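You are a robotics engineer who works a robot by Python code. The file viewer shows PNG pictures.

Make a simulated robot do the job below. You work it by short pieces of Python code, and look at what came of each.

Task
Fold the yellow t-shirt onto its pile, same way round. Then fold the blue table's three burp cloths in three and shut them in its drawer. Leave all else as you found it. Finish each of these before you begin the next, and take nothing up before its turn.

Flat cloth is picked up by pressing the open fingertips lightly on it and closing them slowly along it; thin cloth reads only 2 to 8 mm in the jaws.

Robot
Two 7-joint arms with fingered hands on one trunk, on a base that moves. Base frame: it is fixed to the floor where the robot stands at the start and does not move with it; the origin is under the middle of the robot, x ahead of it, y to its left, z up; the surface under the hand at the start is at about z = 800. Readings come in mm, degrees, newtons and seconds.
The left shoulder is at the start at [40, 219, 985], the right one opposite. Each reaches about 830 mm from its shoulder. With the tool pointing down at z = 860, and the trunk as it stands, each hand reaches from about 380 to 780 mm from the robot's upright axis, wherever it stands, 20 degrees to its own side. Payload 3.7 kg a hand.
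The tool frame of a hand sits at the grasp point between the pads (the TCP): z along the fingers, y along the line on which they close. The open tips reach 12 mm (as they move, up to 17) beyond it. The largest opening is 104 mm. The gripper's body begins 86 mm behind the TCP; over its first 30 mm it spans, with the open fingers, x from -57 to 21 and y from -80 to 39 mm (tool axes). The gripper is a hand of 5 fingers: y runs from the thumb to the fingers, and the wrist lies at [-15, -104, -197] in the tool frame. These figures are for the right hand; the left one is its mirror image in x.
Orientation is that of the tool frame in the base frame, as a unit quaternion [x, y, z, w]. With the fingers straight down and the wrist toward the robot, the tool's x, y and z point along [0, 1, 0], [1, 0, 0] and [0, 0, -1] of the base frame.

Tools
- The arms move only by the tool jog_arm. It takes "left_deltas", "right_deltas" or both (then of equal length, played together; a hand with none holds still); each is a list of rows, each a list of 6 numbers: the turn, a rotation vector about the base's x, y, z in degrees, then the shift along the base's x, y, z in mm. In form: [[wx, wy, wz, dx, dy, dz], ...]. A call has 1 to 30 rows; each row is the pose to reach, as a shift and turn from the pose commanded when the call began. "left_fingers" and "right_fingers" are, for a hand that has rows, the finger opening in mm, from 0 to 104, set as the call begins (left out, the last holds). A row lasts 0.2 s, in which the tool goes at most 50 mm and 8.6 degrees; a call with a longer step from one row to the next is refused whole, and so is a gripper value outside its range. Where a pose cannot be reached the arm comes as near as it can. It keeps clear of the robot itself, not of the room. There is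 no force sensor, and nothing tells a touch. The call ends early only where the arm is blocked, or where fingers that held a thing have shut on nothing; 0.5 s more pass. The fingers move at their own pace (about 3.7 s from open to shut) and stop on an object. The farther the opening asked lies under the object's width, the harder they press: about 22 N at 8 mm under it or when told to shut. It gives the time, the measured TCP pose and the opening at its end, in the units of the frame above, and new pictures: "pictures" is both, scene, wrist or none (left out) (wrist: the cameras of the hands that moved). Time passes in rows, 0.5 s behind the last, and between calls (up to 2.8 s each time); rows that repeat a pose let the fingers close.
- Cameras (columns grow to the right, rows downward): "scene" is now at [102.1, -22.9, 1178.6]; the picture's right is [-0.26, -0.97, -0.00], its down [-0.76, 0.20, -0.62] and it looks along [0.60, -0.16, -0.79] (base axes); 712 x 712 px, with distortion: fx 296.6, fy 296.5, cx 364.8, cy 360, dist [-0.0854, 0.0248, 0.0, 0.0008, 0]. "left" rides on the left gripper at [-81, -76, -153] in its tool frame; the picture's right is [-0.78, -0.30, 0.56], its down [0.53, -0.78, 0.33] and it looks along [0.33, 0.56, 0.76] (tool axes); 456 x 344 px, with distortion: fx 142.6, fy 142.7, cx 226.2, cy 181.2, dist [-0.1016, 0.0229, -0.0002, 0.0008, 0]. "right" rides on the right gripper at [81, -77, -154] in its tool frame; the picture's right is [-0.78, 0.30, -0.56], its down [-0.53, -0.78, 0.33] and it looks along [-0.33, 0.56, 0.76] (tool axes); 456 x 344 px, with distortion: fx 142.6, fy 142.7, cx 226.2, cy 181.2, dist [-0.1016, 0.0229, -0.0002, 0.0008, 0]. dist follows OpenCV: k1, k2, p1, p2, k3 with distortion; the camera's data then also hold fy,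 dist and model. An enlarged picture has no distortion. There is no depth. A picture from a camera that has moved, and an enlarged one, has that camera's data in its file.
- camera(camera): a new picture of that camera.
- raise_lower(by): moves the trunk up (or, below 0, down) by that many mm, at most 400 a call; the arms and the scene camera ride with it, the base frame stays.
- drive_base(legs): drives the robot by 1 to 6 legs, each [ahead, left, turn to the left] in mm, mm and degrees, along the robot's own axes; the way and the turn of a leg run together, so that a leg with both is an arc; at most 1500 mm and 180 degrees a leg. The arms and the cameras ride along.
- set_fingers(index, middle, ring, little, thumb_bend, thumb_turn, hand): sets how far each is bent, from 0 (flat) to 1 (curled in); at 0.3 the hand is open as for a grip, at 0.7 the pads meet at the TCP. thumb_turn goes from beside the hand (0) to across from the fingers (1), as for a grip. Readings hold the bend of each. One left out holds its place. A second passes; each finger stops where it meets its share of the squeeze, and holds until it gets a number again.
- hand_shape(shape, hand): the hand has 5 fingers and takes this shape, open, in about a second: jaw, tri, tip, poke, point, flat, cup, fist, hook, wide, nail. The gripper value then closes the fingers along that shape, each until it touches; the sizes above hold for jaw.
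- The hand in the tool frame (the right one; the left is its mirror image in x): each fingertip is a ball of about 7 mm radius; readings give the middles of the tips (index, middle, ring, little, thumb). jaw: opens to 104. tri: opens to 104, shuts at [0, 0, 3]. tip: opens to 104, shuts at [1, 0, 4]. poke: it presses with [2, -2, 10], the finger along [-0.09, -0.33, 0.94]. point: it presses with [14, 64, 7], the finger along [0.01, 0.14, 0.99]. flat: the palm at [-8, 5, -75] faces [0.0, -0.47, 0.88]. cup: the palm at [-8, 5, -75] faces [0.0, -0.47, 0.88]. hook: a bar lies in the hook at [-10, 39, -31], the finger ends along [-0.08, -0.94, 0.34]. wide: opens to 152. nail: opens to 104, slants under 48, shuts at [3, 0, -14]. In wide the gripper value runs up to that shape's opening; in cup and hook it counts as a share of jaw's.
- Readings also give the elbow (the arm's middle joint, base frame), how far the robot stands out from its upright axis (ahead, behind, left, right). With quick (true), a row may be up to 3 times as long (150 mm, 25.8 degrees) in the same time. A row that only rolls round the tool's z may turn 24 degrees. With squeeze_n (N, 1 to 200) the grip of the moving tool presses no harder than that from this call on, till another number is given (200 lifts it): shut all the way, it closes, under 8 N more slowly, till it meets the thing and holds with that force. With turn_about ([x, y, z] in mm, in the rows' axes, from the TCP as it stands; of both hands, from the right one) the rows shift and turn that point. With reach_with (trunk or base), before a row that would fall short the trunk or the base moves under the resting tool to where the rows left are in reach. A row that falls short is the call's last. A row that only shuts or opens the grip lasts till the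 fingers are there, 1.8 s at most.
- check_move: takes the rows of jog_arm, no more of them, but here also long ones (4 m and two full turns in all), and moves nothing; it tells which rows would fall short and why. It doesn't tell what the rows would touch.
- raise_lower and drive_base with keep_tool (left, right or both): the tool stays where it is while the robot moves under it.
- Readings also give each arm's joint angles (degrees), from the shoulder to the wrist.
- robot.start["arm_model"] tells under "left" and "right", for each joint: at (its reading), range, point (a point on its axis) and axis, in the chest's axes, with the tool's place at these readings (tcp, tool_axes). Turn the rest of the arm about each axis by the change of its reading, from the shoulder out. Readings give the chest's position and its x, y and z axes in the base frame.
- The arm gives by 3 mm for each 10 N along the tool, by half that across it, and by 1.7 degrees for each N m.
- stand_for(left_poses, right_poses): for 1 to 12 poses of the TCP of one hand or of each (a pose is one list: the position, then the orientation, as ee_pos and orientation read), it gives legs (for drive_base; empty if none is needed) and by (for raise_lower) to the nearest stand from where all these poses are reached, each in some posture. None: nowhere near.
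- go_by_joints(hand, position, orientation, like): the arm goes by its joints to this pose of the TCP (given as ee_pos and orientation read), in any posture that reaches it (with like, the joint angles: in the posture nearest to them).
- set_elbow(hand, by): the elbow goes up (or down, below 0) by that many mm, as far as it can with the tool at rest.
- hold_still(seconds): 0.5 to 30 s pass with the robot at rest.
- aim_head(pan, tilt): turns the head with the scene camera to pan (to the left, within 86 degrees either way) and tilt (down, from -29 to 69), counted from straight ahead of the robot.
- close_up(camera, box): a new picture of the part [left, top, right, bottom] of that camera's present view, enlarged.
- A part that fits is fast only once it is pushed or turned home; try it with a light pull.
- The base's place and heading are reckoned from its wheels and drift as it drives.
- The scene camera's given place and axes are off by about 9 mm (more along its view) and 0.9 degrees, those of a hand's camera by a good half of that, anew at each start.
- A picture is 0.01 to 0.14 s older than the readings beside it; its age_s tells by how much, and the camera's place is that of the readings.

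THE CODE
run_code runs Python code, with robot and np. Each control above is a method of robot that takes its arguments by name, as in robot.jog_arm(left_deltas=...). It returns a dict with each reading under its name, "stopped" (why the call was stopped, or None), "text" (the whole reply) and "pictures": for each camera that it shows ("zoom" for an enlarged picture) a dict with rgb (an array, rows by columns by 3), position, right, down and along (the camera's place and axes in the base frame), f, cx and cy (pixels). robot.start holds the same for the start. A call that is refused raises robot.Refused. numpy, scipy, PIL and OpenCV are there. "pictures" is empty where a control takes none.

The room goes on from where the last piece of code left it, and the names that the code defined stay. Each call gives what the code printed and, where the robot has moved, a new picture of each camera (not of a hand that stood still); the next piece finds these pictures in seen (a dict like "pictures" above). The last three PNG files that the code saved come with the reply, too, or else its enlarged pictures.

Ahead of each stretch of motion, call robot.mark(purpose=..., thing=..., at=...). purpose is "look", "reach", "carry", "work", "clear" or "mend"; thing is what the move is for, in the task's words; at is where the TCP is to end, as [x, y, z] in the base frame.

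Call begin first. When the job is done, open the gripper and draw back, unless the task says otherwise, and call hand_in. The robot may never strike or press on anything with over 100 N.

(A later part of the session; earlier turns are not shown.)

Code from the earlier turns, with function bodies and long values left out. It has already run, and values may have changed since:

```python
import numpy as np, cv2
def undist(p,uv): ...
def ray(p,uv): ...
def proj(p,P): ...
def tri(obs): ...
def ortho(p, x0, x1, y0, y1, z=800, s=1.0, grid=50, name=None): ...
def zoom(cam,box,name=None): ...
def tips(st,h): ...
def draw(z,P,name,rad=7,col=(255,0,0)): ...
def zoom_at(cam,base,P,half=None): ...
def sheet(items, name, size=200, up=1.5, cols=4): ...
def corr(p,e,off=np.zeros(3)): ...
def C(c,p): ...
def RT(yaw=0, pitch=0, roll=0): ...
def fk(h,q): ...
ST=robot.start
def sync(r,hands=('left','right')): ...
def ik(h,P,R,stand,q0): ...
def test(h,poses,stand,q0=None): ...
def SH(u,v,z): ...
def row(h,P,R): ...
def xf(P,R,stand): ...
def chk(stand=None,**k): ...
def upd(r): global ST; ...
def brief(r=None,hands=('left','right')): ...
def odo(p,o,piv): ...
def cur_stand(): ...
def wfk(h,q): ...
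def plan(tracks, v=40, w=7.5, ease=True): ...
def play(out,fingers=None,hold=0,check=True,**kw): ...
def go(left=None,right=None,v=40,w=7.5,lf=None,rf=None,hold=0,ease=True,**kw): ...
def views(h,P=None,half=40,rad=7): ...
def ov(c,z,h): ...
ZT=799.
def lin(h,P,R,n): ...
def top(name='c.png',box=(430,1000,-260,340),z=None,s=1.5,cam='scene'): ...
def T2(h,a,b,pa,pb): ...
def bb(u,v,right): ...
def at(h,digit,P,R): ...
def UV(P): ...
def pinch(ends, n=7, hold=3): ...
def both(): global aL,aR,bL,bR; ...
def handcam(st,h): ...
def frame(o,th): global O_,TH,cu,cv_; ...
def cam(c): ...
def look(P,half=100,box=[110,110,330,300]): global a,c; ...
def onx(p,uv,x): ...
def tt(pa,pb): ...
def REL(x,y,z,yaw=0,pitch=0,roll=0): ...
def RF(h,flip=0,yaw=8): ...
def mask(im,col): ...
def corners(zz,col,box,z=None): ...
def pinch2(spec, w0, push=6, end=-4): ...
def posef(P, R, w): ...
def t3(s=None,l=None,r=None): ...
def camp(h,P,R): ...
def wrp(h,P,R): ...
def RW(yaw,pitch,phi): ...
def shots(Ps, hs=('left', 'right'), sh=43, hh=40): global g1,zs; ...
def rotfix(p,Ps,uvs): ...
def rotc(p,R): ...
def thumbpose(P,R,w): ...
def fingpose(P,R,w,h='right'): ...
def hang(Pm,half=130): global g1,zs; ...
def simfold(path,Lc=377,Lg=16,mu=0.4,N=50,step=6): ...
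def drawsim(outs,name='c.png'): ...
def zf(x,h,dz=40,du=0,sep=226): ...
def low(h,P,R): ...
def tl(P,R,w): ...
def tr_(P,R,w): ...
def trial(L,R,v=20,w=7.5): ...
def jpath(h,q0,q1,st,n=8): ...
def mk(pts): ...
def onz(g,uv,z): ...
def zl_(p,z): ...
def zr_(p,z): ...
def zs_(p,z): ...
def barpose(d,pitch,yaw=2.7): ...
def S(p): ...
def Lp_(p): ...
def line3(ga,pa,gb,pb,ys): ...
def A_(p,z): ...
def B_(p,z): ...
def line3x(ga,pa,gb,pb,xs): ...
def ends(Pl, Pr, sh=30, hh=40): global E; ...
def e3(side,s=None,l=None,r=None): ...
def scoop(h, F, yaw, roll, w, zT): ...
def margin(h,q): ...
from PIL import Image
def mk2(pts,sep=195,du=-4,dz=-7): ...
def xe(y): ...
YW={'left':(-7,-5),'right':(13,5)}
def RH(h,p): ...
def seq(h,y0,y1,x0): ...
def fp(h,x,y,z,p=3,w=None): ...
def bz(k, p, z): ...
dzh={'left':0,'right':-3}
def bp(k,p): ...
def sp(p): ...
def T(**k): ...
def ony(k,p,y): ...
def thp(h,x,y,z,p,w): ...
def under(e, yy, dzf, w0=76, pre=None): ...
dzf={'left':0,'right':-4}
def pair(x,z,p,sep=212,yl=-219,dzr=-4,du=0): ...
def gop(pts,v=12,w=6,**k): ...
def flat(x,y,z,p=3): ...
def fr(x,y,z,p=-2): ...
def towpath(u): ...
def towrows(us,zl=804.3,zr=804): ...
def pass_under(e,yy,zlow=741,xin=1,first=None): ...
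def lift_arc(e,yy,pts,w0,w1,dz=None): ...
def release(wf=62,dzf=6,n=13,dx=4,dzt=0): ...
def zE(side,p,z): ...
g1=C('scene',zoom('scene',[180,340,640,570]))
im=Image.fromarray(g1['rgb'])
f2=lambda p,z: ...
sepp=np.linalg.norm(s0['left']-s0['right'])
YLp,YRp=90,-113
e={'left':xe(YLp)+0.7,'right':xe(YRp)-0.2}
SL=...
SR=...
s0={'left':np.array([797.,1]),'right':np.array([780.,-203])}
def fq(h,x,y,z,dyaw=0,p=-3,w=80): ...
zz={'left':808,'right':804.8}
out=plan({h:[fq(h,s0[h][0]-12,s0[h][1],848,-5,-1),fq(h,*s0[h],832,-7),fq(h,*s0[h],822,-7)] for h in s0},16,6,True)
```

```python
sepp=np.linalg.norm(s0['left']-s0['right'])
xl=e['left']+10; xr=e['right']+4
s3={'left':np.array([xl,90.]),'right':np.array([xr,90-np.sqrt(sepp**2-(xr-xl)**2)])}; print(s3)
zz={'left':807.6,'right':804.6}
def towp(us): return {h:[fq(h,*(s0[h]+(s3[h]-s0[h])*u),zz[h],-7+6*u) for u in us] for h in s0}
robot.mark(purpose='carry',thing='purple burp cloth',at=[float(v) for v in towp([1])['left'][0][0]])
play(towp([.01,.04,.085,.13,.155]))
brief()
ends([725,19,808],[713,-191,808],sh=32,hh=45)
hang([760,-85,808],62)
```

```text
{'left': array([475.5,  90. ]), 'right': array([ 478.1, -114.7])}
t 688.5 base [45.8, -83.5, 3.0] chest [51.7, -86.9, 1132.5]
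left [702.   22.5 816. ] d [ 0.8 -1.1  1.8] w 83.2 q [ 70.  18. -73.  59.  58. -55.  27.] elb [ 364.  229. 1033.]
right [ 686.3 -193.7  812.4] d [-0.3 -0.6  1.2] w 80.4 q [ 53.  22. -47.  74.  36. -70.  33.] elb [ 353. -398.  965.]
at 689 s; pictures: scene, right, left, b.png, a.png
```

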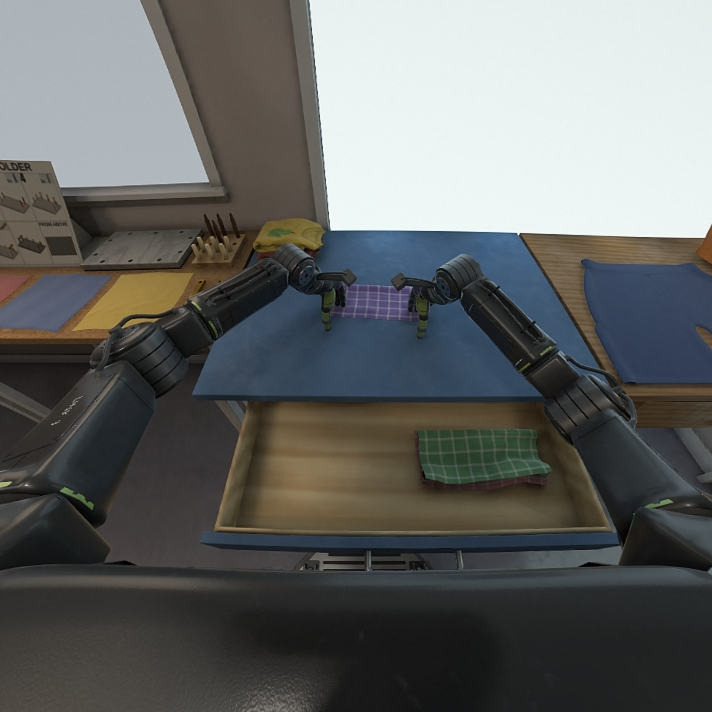

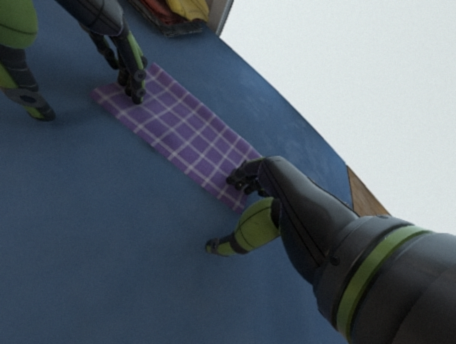

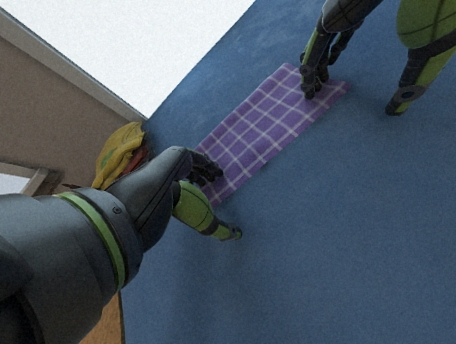

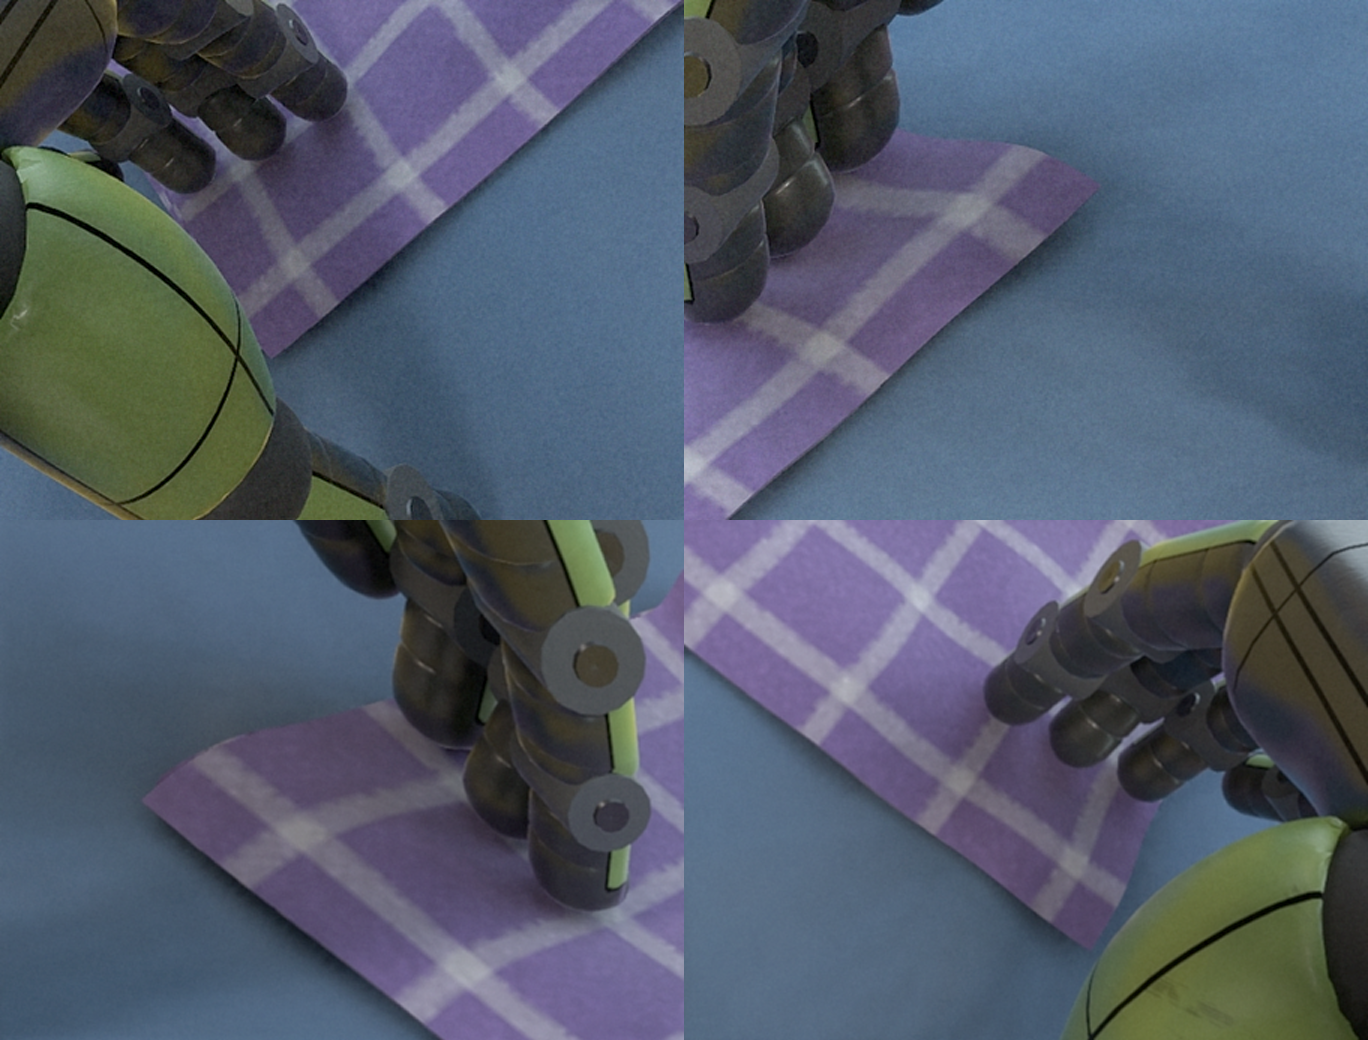

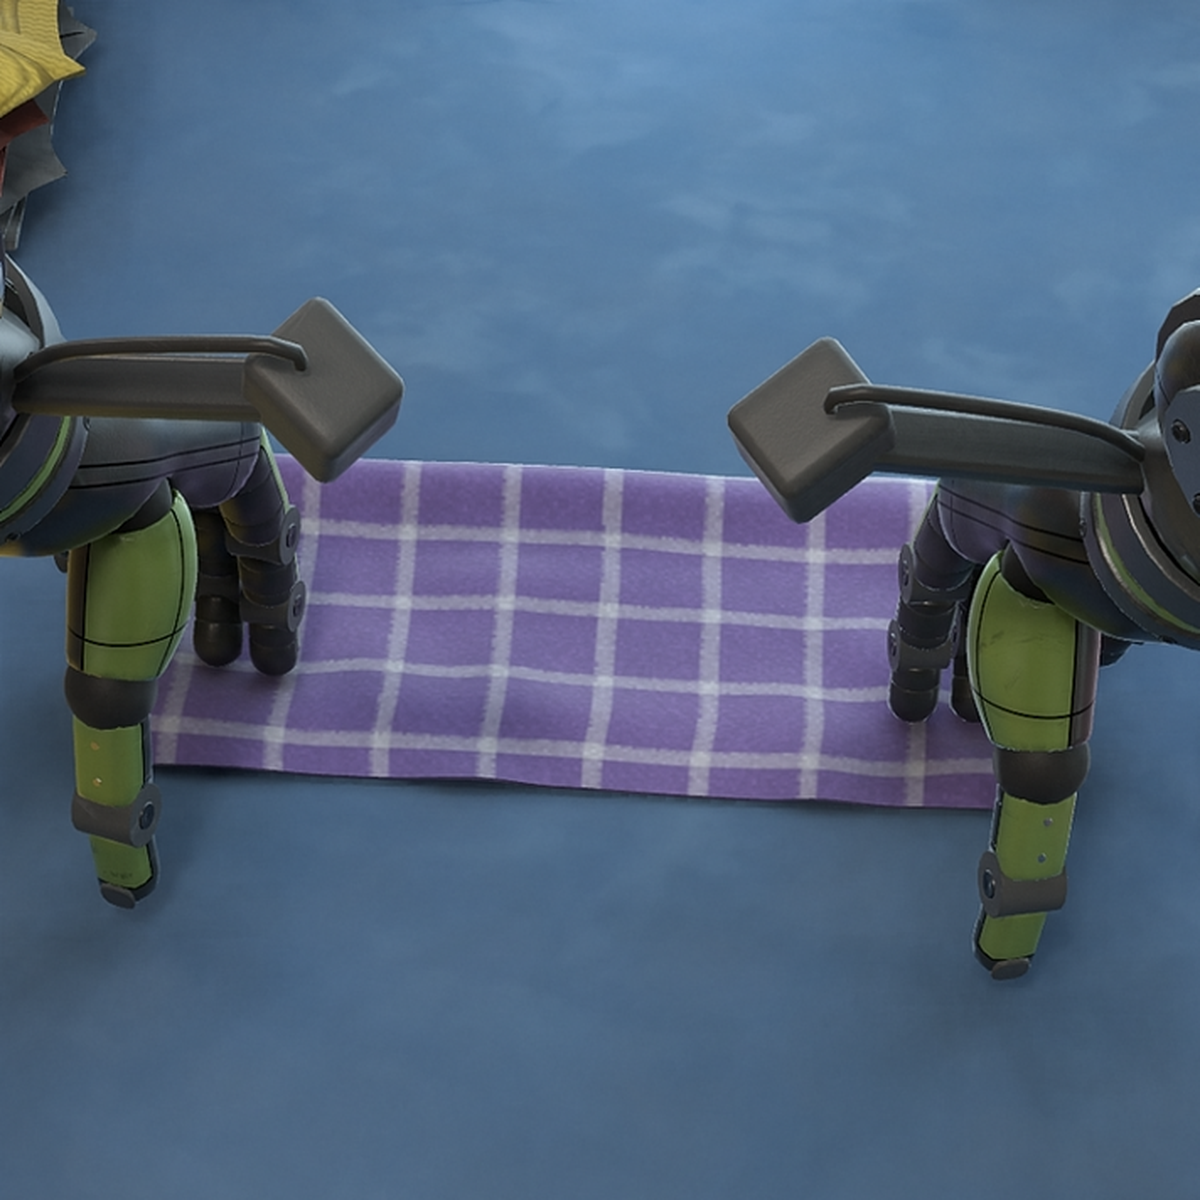

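```python
us=0.155+np.cumsum([.02,.055,.075,.075,.075,.075,.075,.075,.075,.075,.07,.055,.033,.012]); print(us[-1])
zz={'left':808,'right':804.6}
play(towp(us))
brief()
yy={'left':89,'right':-119}
robot.mark(purpose='reach',thing='purple burp cloth',at=[470,89,822])
out={}
for h in s3:
    L=[]
    for k,(p,z,dx) in enumerate([(-1,815,0),(5,823,1),(12,828,3),(19,831,5),(26,833,7),(33,835,9),(39,837,11),(43,838,13)]):
        L.append(fq(h,s3[h][0]+dx,s3[h][1],z+dzh[h],-1*(1-k/7),p,min(100,80+5.2*max(k-0.3,0))))
    out[h]=L
play(out,{'left':100,'right':100})
brief(); print(tips(ST,'left').round(1)); print(tips(ST,'right').round(1))
ends([448,90,790],[457,-120,790],sh=40,hh=55)
hang([480,-15,800],100)
```

```text
1.0
t 691.8 base [45.8, -83.5, 3.0] chest [49.8, -86.1, 1133.2]
left [428.6  95.  816.3] d [-0.4  0.3  1.7] w 82.5 q [ 52.  59. -75. 132.  36. -69.  66.] elb [ 210.  404. 1029.]
right [ 431.7 -122.8  812.7] d [-0.3 -0.2  1.5] w 79.8 q [ 34.  29. -57. 128.  20. -95.  60.] elb [ 274. -435.  903.]
t 694.6 base [45.7, -83.5, 3.0] chest [49.3, -86.2, 1132.3]
left [443.9  93.1 803. ] d [-0.1 -0.5  0.8] w 97.6 q [ 21.  61. -77. 128. -55. -57. 107.] elb [131. 404. 974.]
right [ 447.2 -124.   799.1] d [-0.1 -1.1 -0.1] w 96.0 q [ 12.  39. -70. 125. -53. -60.  86.] elb [ 171. -486.  883.]
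[[486.8  81.3 840.4]
 [490.   98.5 837.5]
 [490.7 115.8 839.6]
 [478.9 133.5 851.2]
 [402.7  97.8 762. ]]
[[ 487.7 -107.7  835. ]
 [ 493.2 -123.7  834.6]
 [ 496.6 -141.5  835.4]
 [ 487.3 -160.2  848.2]
 [ 408.2 -133.   758.9]]
at 695 s; pictures: scene, right, left, b.png, a.png
```

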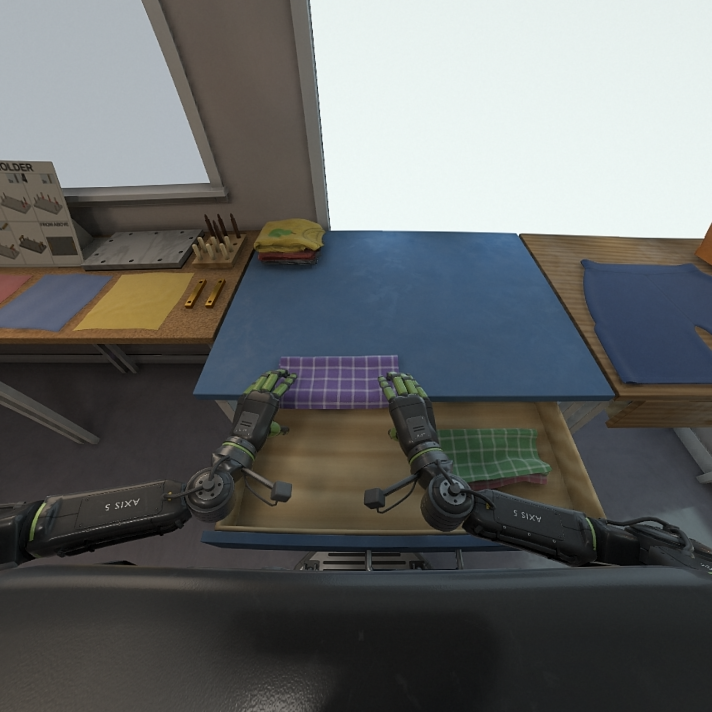

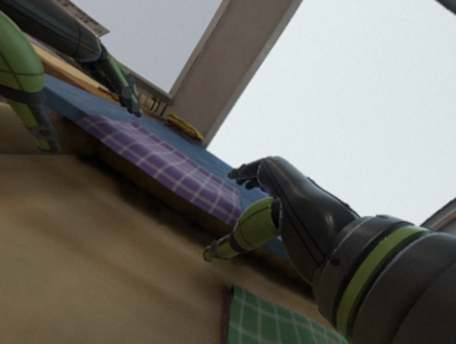

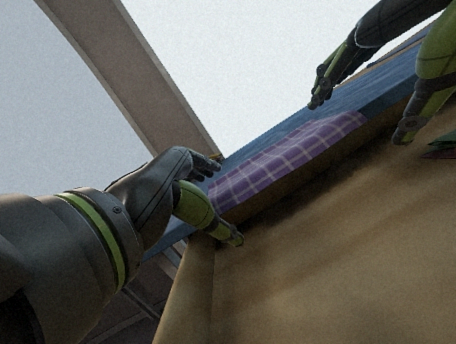

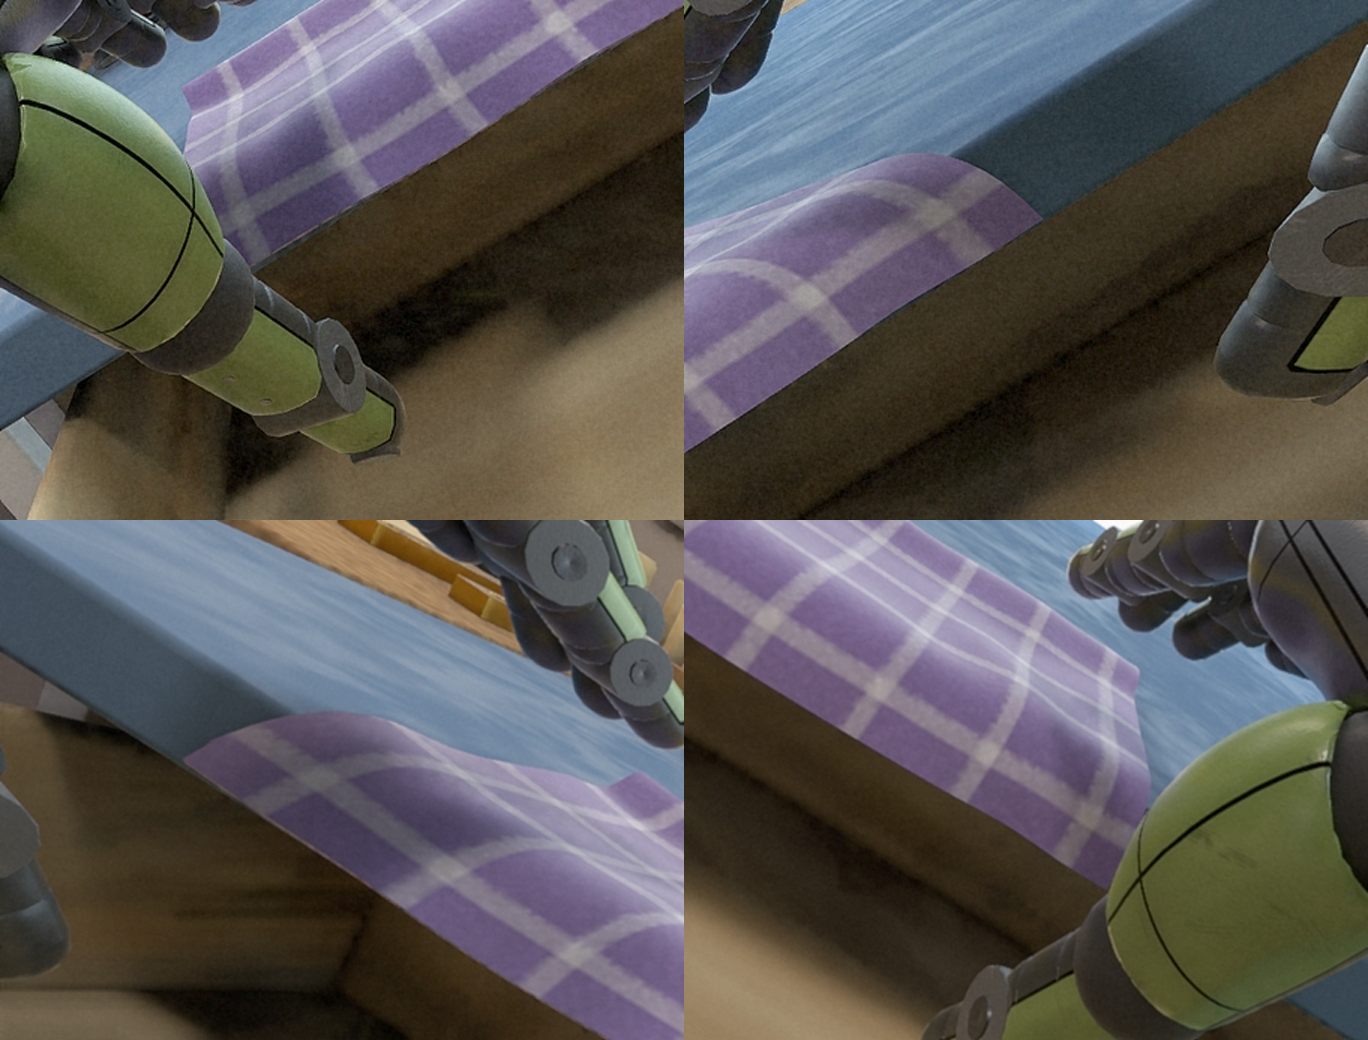

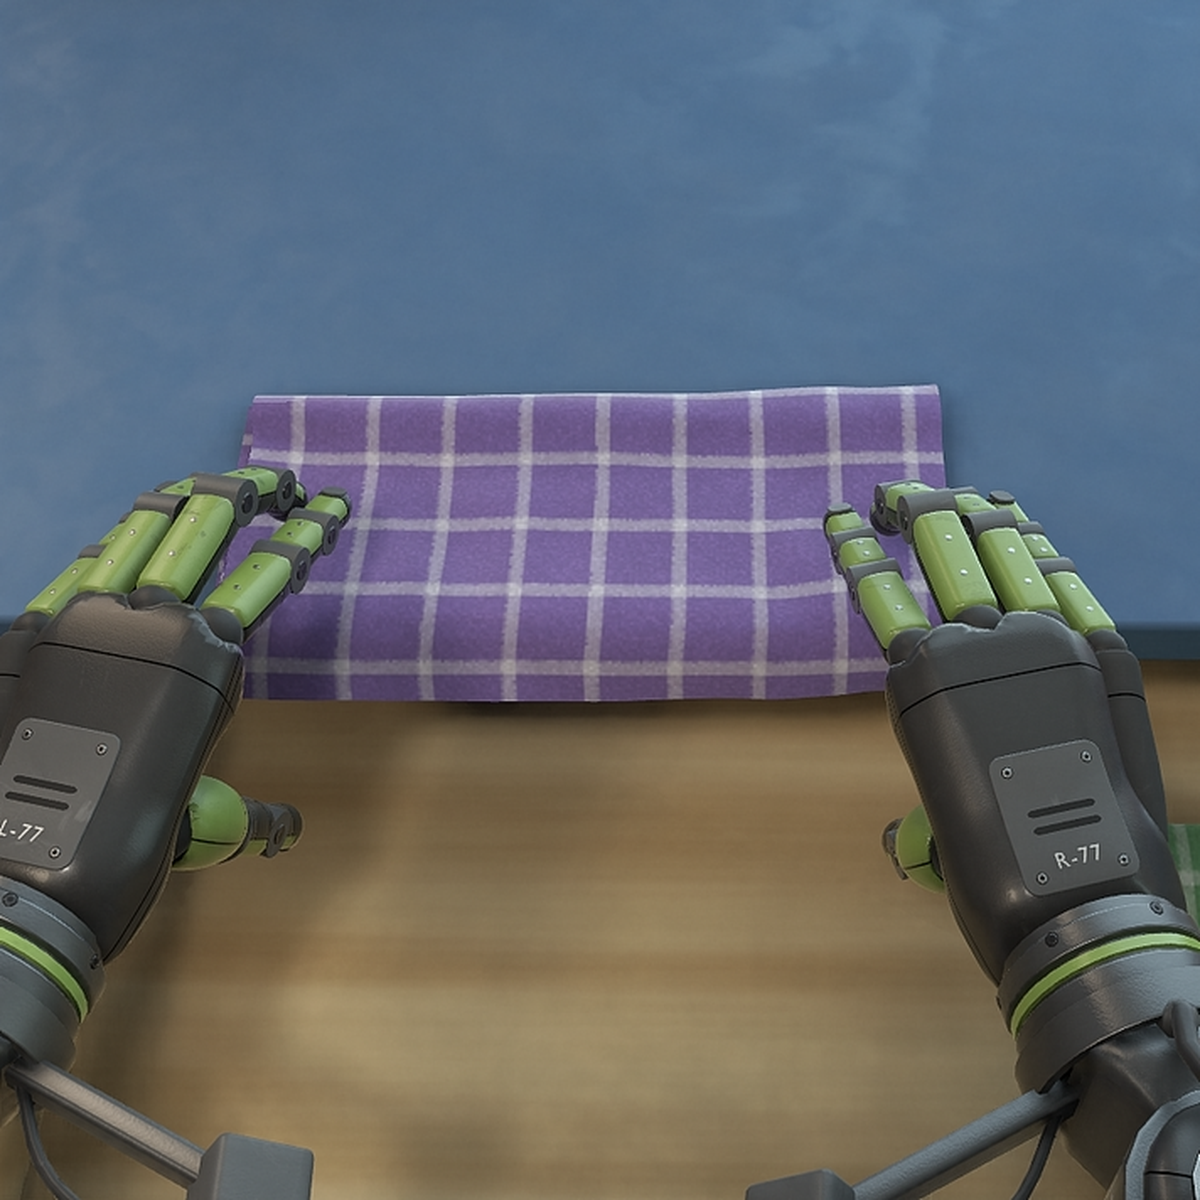

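```python
print('L s1c2',tri(TT(ll=(345,160),rl=(443,870),s=(346,667))))
print('L hem c2',tri(TT(ll=(365,196),rl=(390,902),s=(346,699))))
print('L thumb',tri(TT(ll=(362,410),rl=(20,930),s=(280,826))),tips(ST,'left')[4].round(1))
print('R s1c8',tri(TT(lr=(808,298),rr=(987,753),s=(840,665))))
print('R hem c8',tri(TT(lr=(848,342),rr=(962,798),s=(841,693))))
print('R thumb',tri(TT(lr=(1265,350),s=(900,838))),tips(ST,'right')[4].round(1))
for p,z in [((10,620),0),((1160,626),0),((252,397),10),((938,386),10),((330,508),40),((840,523),36)]: print(np.round(zs_(p,ZT+z),1))
```

```text
L s1c2 (array([456.1,  76.4, 788.3]), [4.9, 4.2, 2.7])
L hem c2 (array([447.9,  76. , 780.3]), [5.3, 4.6, 3.1])
L thumb (array([411.3,  96.2, 756.1]), [4.8, 5.2, 5.2]) [402.7  97.8 762. ]
R s1c8 (array([ 463.7, -102.4,  789.4]), [3.4, 3.6, 2.3])
R hem c8 (array([ 459.1, -103.1,  778.3]), [3.8, 3.8, 2.6])
R thumb (array([ 413.3, -122.6,  758.9]), [3.3, 3.3]) [ 408.2 -133.   758.9]
[460.4 197.2 799. ]
[ 477.2 -214.9  799. ]
[558.7 129.6 809. ]
[ 576.6 -136.9  809. ]
[486.8  78.9 839. ]
[491.5 -98.8 835. ]
at 695 s; pictures: none, as the robot has not moved
```

```python
yy={'left':91,'right':-119}
A={h:[thp(h,e[h]+x,yy[h],z,p,100) for x,z,p in [(-42,752,48),(-22,748,49),(3,748,49)]] for h in e}
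go(left=A['left'],right=A['right'],v=14,w=6)
B=lift_arc(e,yy,[(0,752,49.5),(-5,757,50),(-10,763,50.5),(-14,769,51),(-17,776,51.5),(-19,783,52)],100,70)
play(B,{'left':70,'right':70})
brief(); print(tips(ST,'left').round(1)); print(tips(ST,'right').round(1))
ends([445,92,796],[454,-116,794],sh=40,hh=50)
```

```text
t 698.1 base [45.8, -83.5, 3.0] chest [49.3, -86.2, 1132.0]
left [470.6  87.6 818.8] d [ 0.1 -0.7  1.2] w 68.5 q [ 21.  57. -76. 123. -65. -57. 113.] elb [138. 394. 959.]
right [ 478.8 -115.2  817.6] d [ 0.1 -1.4 -0. ] w 69.3 q [ 15.  37. -69. 119. -63. -57.  93.] elb [ 183. -475.  878.]
[[498.9  78.6 849.5]
 [502.5  94.6 849.2]
 [501.4 112.3 851.3]
 [495.3 127.9 859.3]
 [446.2  90.9 783.2]]
[[ 505.1 -102.2  848.8]
 [ 510.1 -118.4  847.2]
 [ 512.6 -136.1  849.3]
 [ 506.8 -153.1  856.3]
 [ 454.7 -120.4  781.5]]
at 698 s; pictures: scene, right, left, a.png, b.png
```

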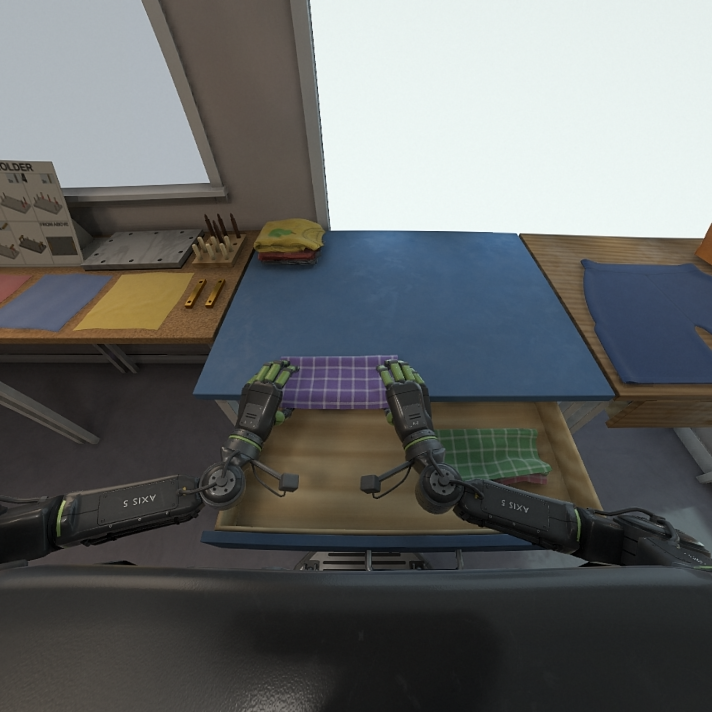

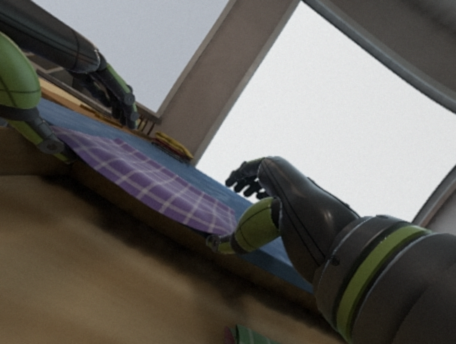

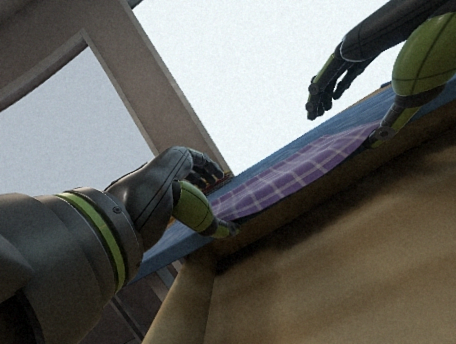

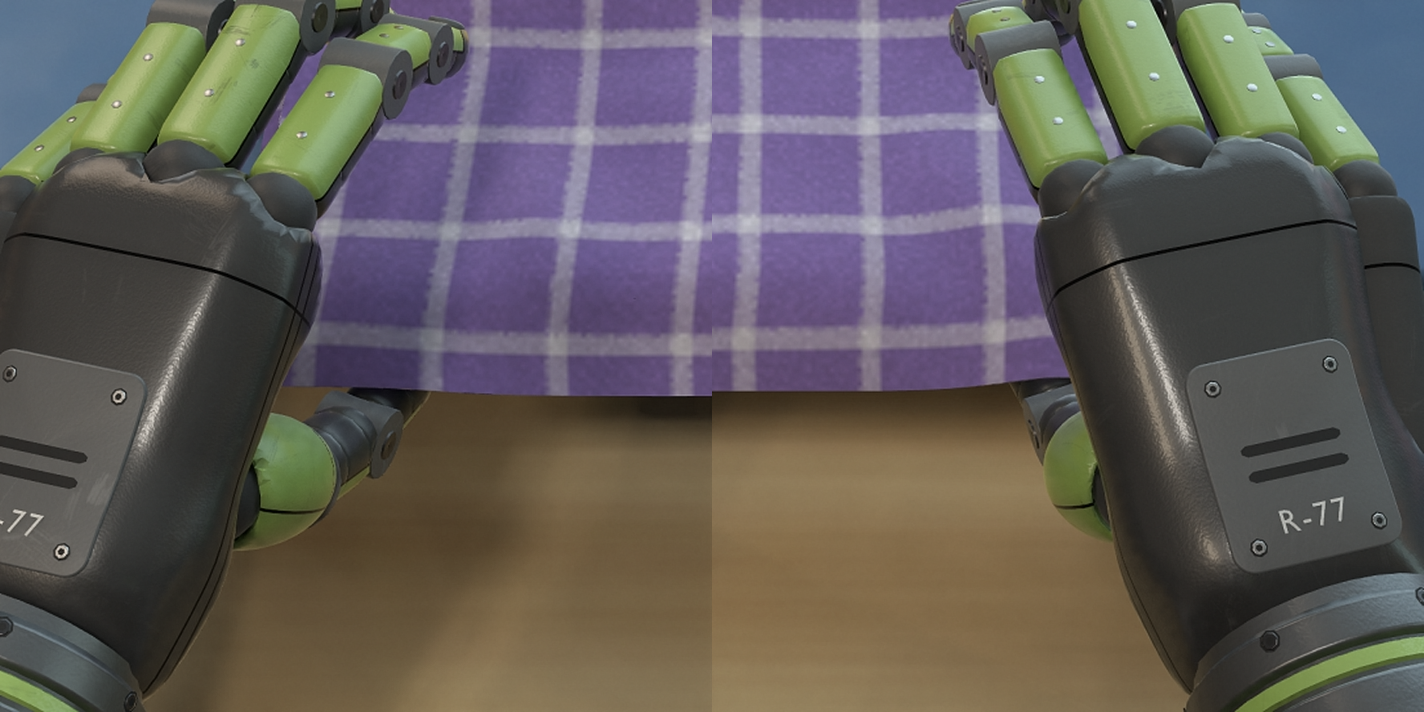

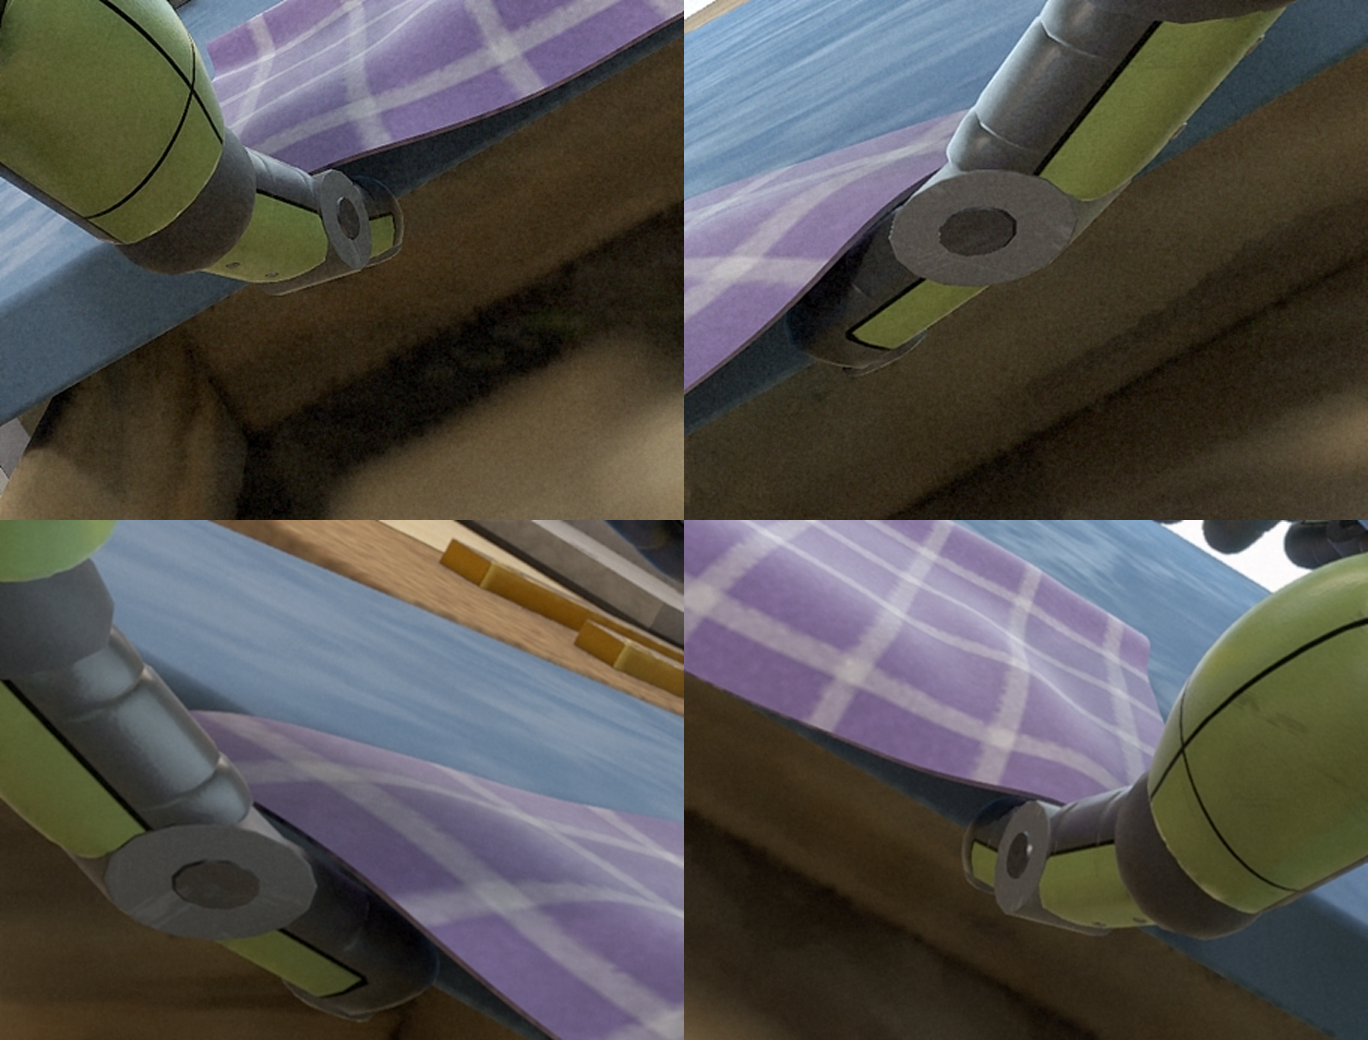

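```python
B=lift_arc(e,yy,[(-18,789,52),(-16,796,52),(-15,803,52),(-13,808,52),(-9,811,52),(-4,811.5,52),(0,811.5,52),(3,811.5,52)],70,32,dzf)
for k in range(3,8): B['right'][k]=thp('right',e['right']+[-13,-9,-4,0,3][k-3],yy['right'],[806,808,808,808,808][k-3],52,max(32,70-5.2*(k+0.7)))
play(B,{'left':32,'right':32})
brief(); print(tips(ST,'left').round(1)); print(tips(ST,'right').round(1))
ends([458,90,817],[467,-116,813],sh=28,hh=32)
```

```text
t 700.1 base [45.7, -83.5, 3.0] chest [49.5, -86.2, 1132.0]
left [481.2  89.4 830.8] d [ 0.4 -0.3 -0.2] w 31.1 q [ 23.  58. -74. 124. -62. -55. 111.] elb [142. 396. 964.]
right [ 489.  -117.3  827.6] d [-0.2 -0.9  0.1] w 30.0 q [ 16.  37. -68. 120. -60. -56.  92.] elb [ 188. -476.  881.]
[[496.2  81.5 846.7]
 [499.   97.8 846.5]
 [500.8 115.2 847.5]
 [495.3 130.5 855.7]
 [467.   90.6 810.1]]
[[ 503.9 -106.7  842.6]
 [ 508.9 -123.   842.4]
 [ 510.8 -141.1  844.1]
 [ 508.2 -156.6  851.6]
 [ 476.6 -119.7  807.1]]
at 700 s; pictures: scene, right, left, a.png, b.png
```

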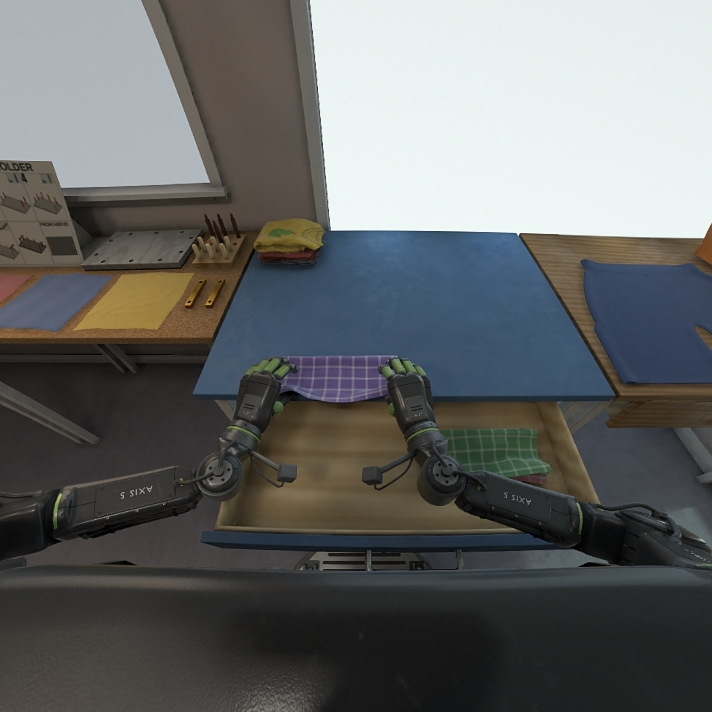

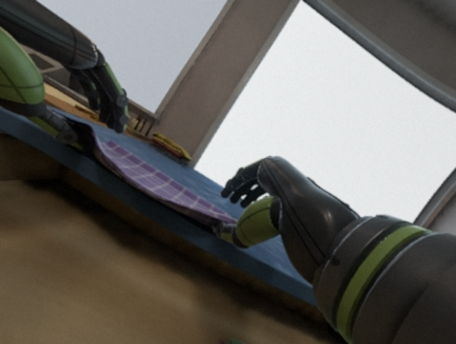

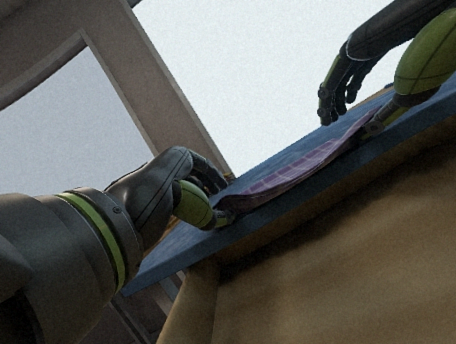

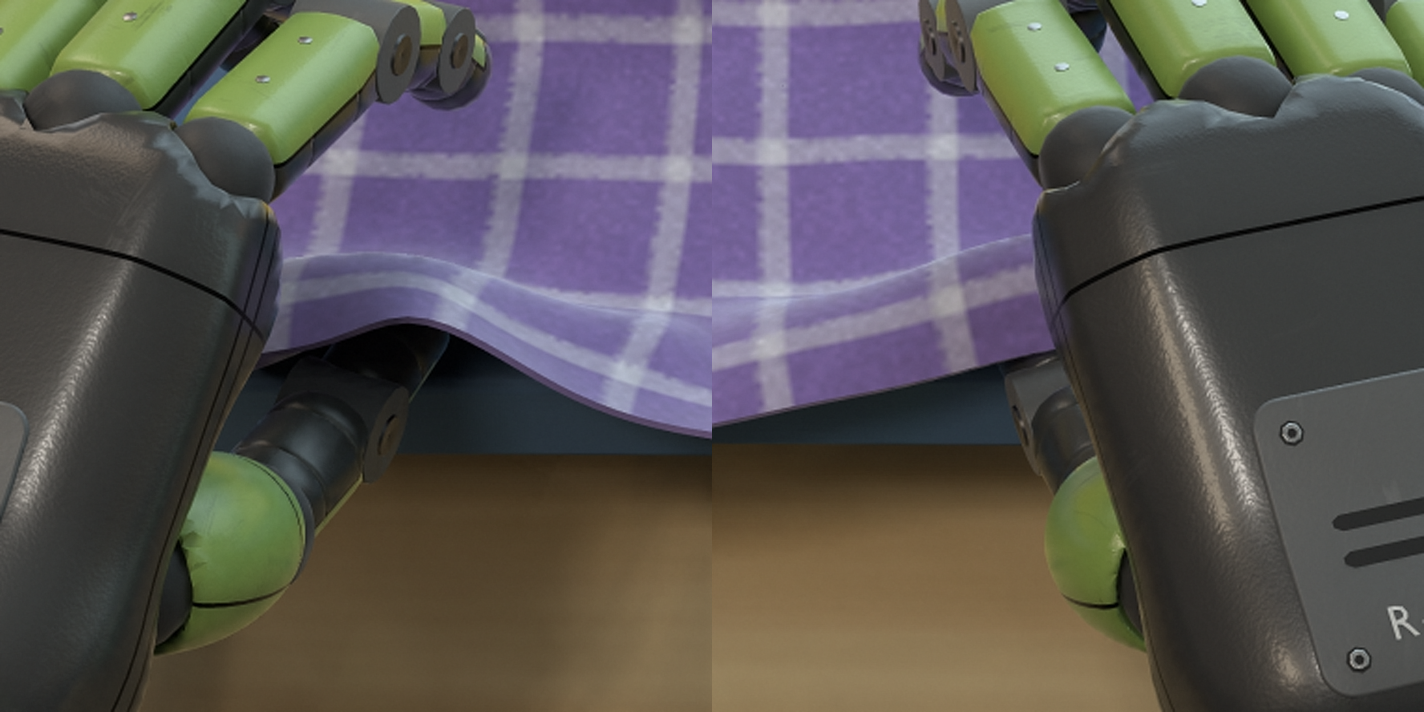

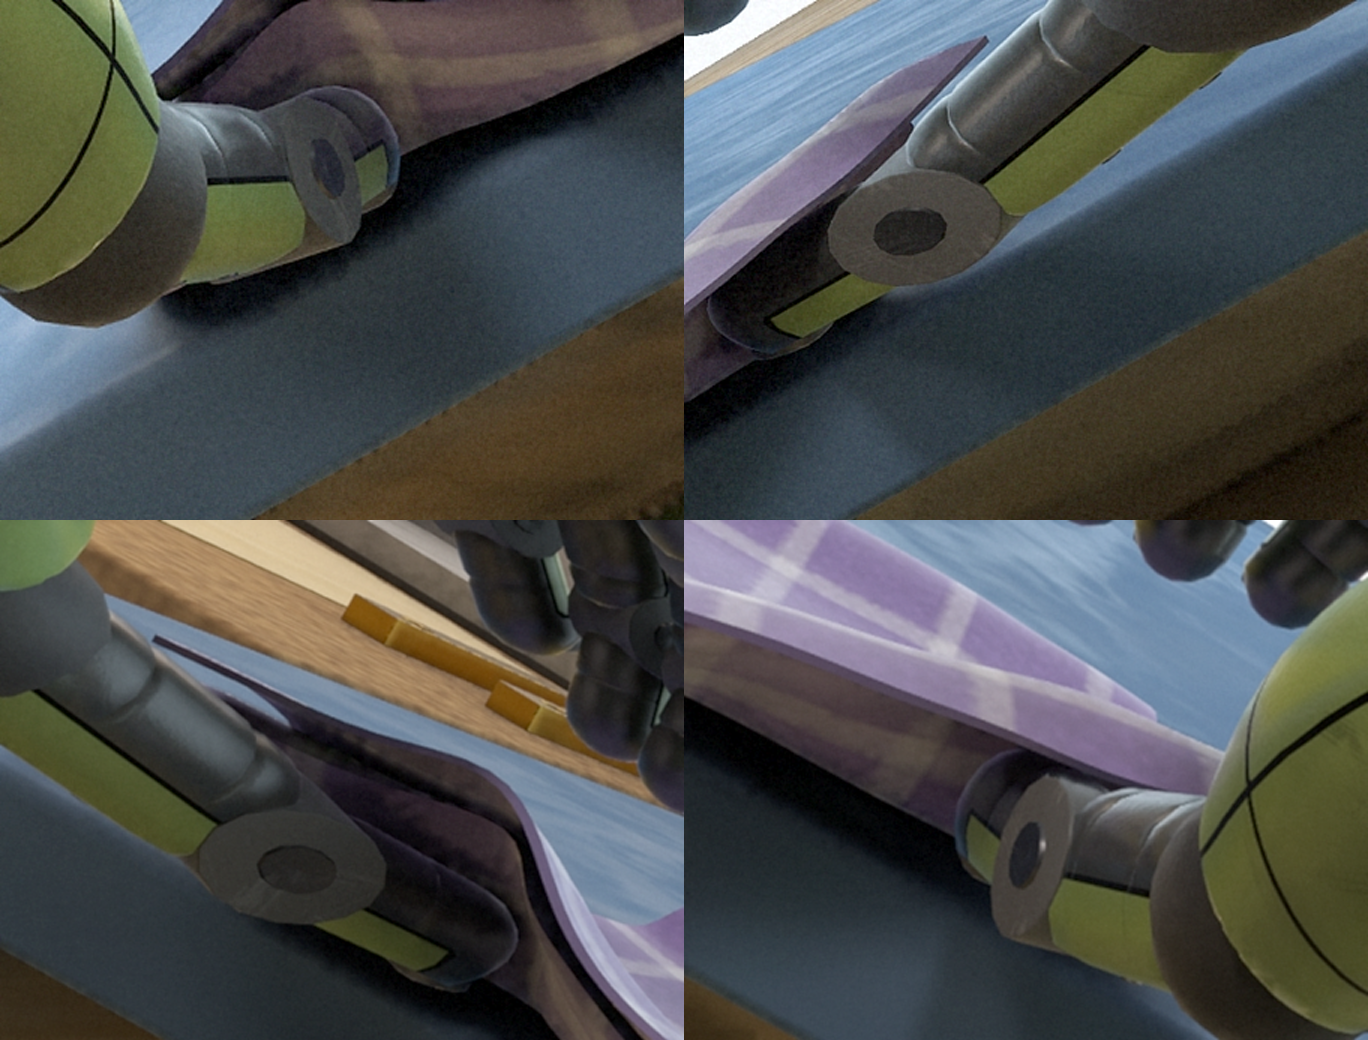

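```python
pts=[(3,812,51),(3,812,49.5),(3,812,48),(3,812.5,47),(3,813,46),(2,814,46),(2,815,46),(2,816,46),(2,816,46)]
out={h:[thp(h,e[h]+x,yy[h],z+dzf[h],p,max(5,32-5.2*(k+0.7))) for k,(x,z,p) in enumerate(pts)] for h in e}
play(out,{'left':0,'right':0})
brief(); print(tips(ST,'left').round(1)); print(tips(ST,'right').round(1))
ends([462,90,822],[471,-116,818],sh=36,hh=38)
```

```text
t 702.4 base [45.8, -83.5, 3.0] chest [49.6, -86.2, 1131.9]
left [472.8  90.1 824.4] d [ 0.4 -0.5 -0. ] w 0.0 q [ 24.  59. -74. 127. -53. -55. 106.] elb [142. 400. 971.]
right [ 481.7 -119.3  820.3] d [ 0.7 -1.2 -0.1] w 0.0 q [ 16.  38. -67. 123. -51. -58.  86.] elb [ 190. -478.  883.]
[[478.   83.3 825.4]
 [481.5 100.5 824.5]
 [478.5 117.6 820.3]
 [473.5 133.6 831.1]
 [468.8  90.4 815.2]]
[[ 484.5 -112.3  820.1]
 [ 490.6 -131.   817.6]
 [ 489.4 -146.4  818.4]
 [ 486.7 -162.7  827.2]
 [ 478.8 -120.7  811.1]]
at 703 s; pictures: scene, right, left, a.png, b.png
```

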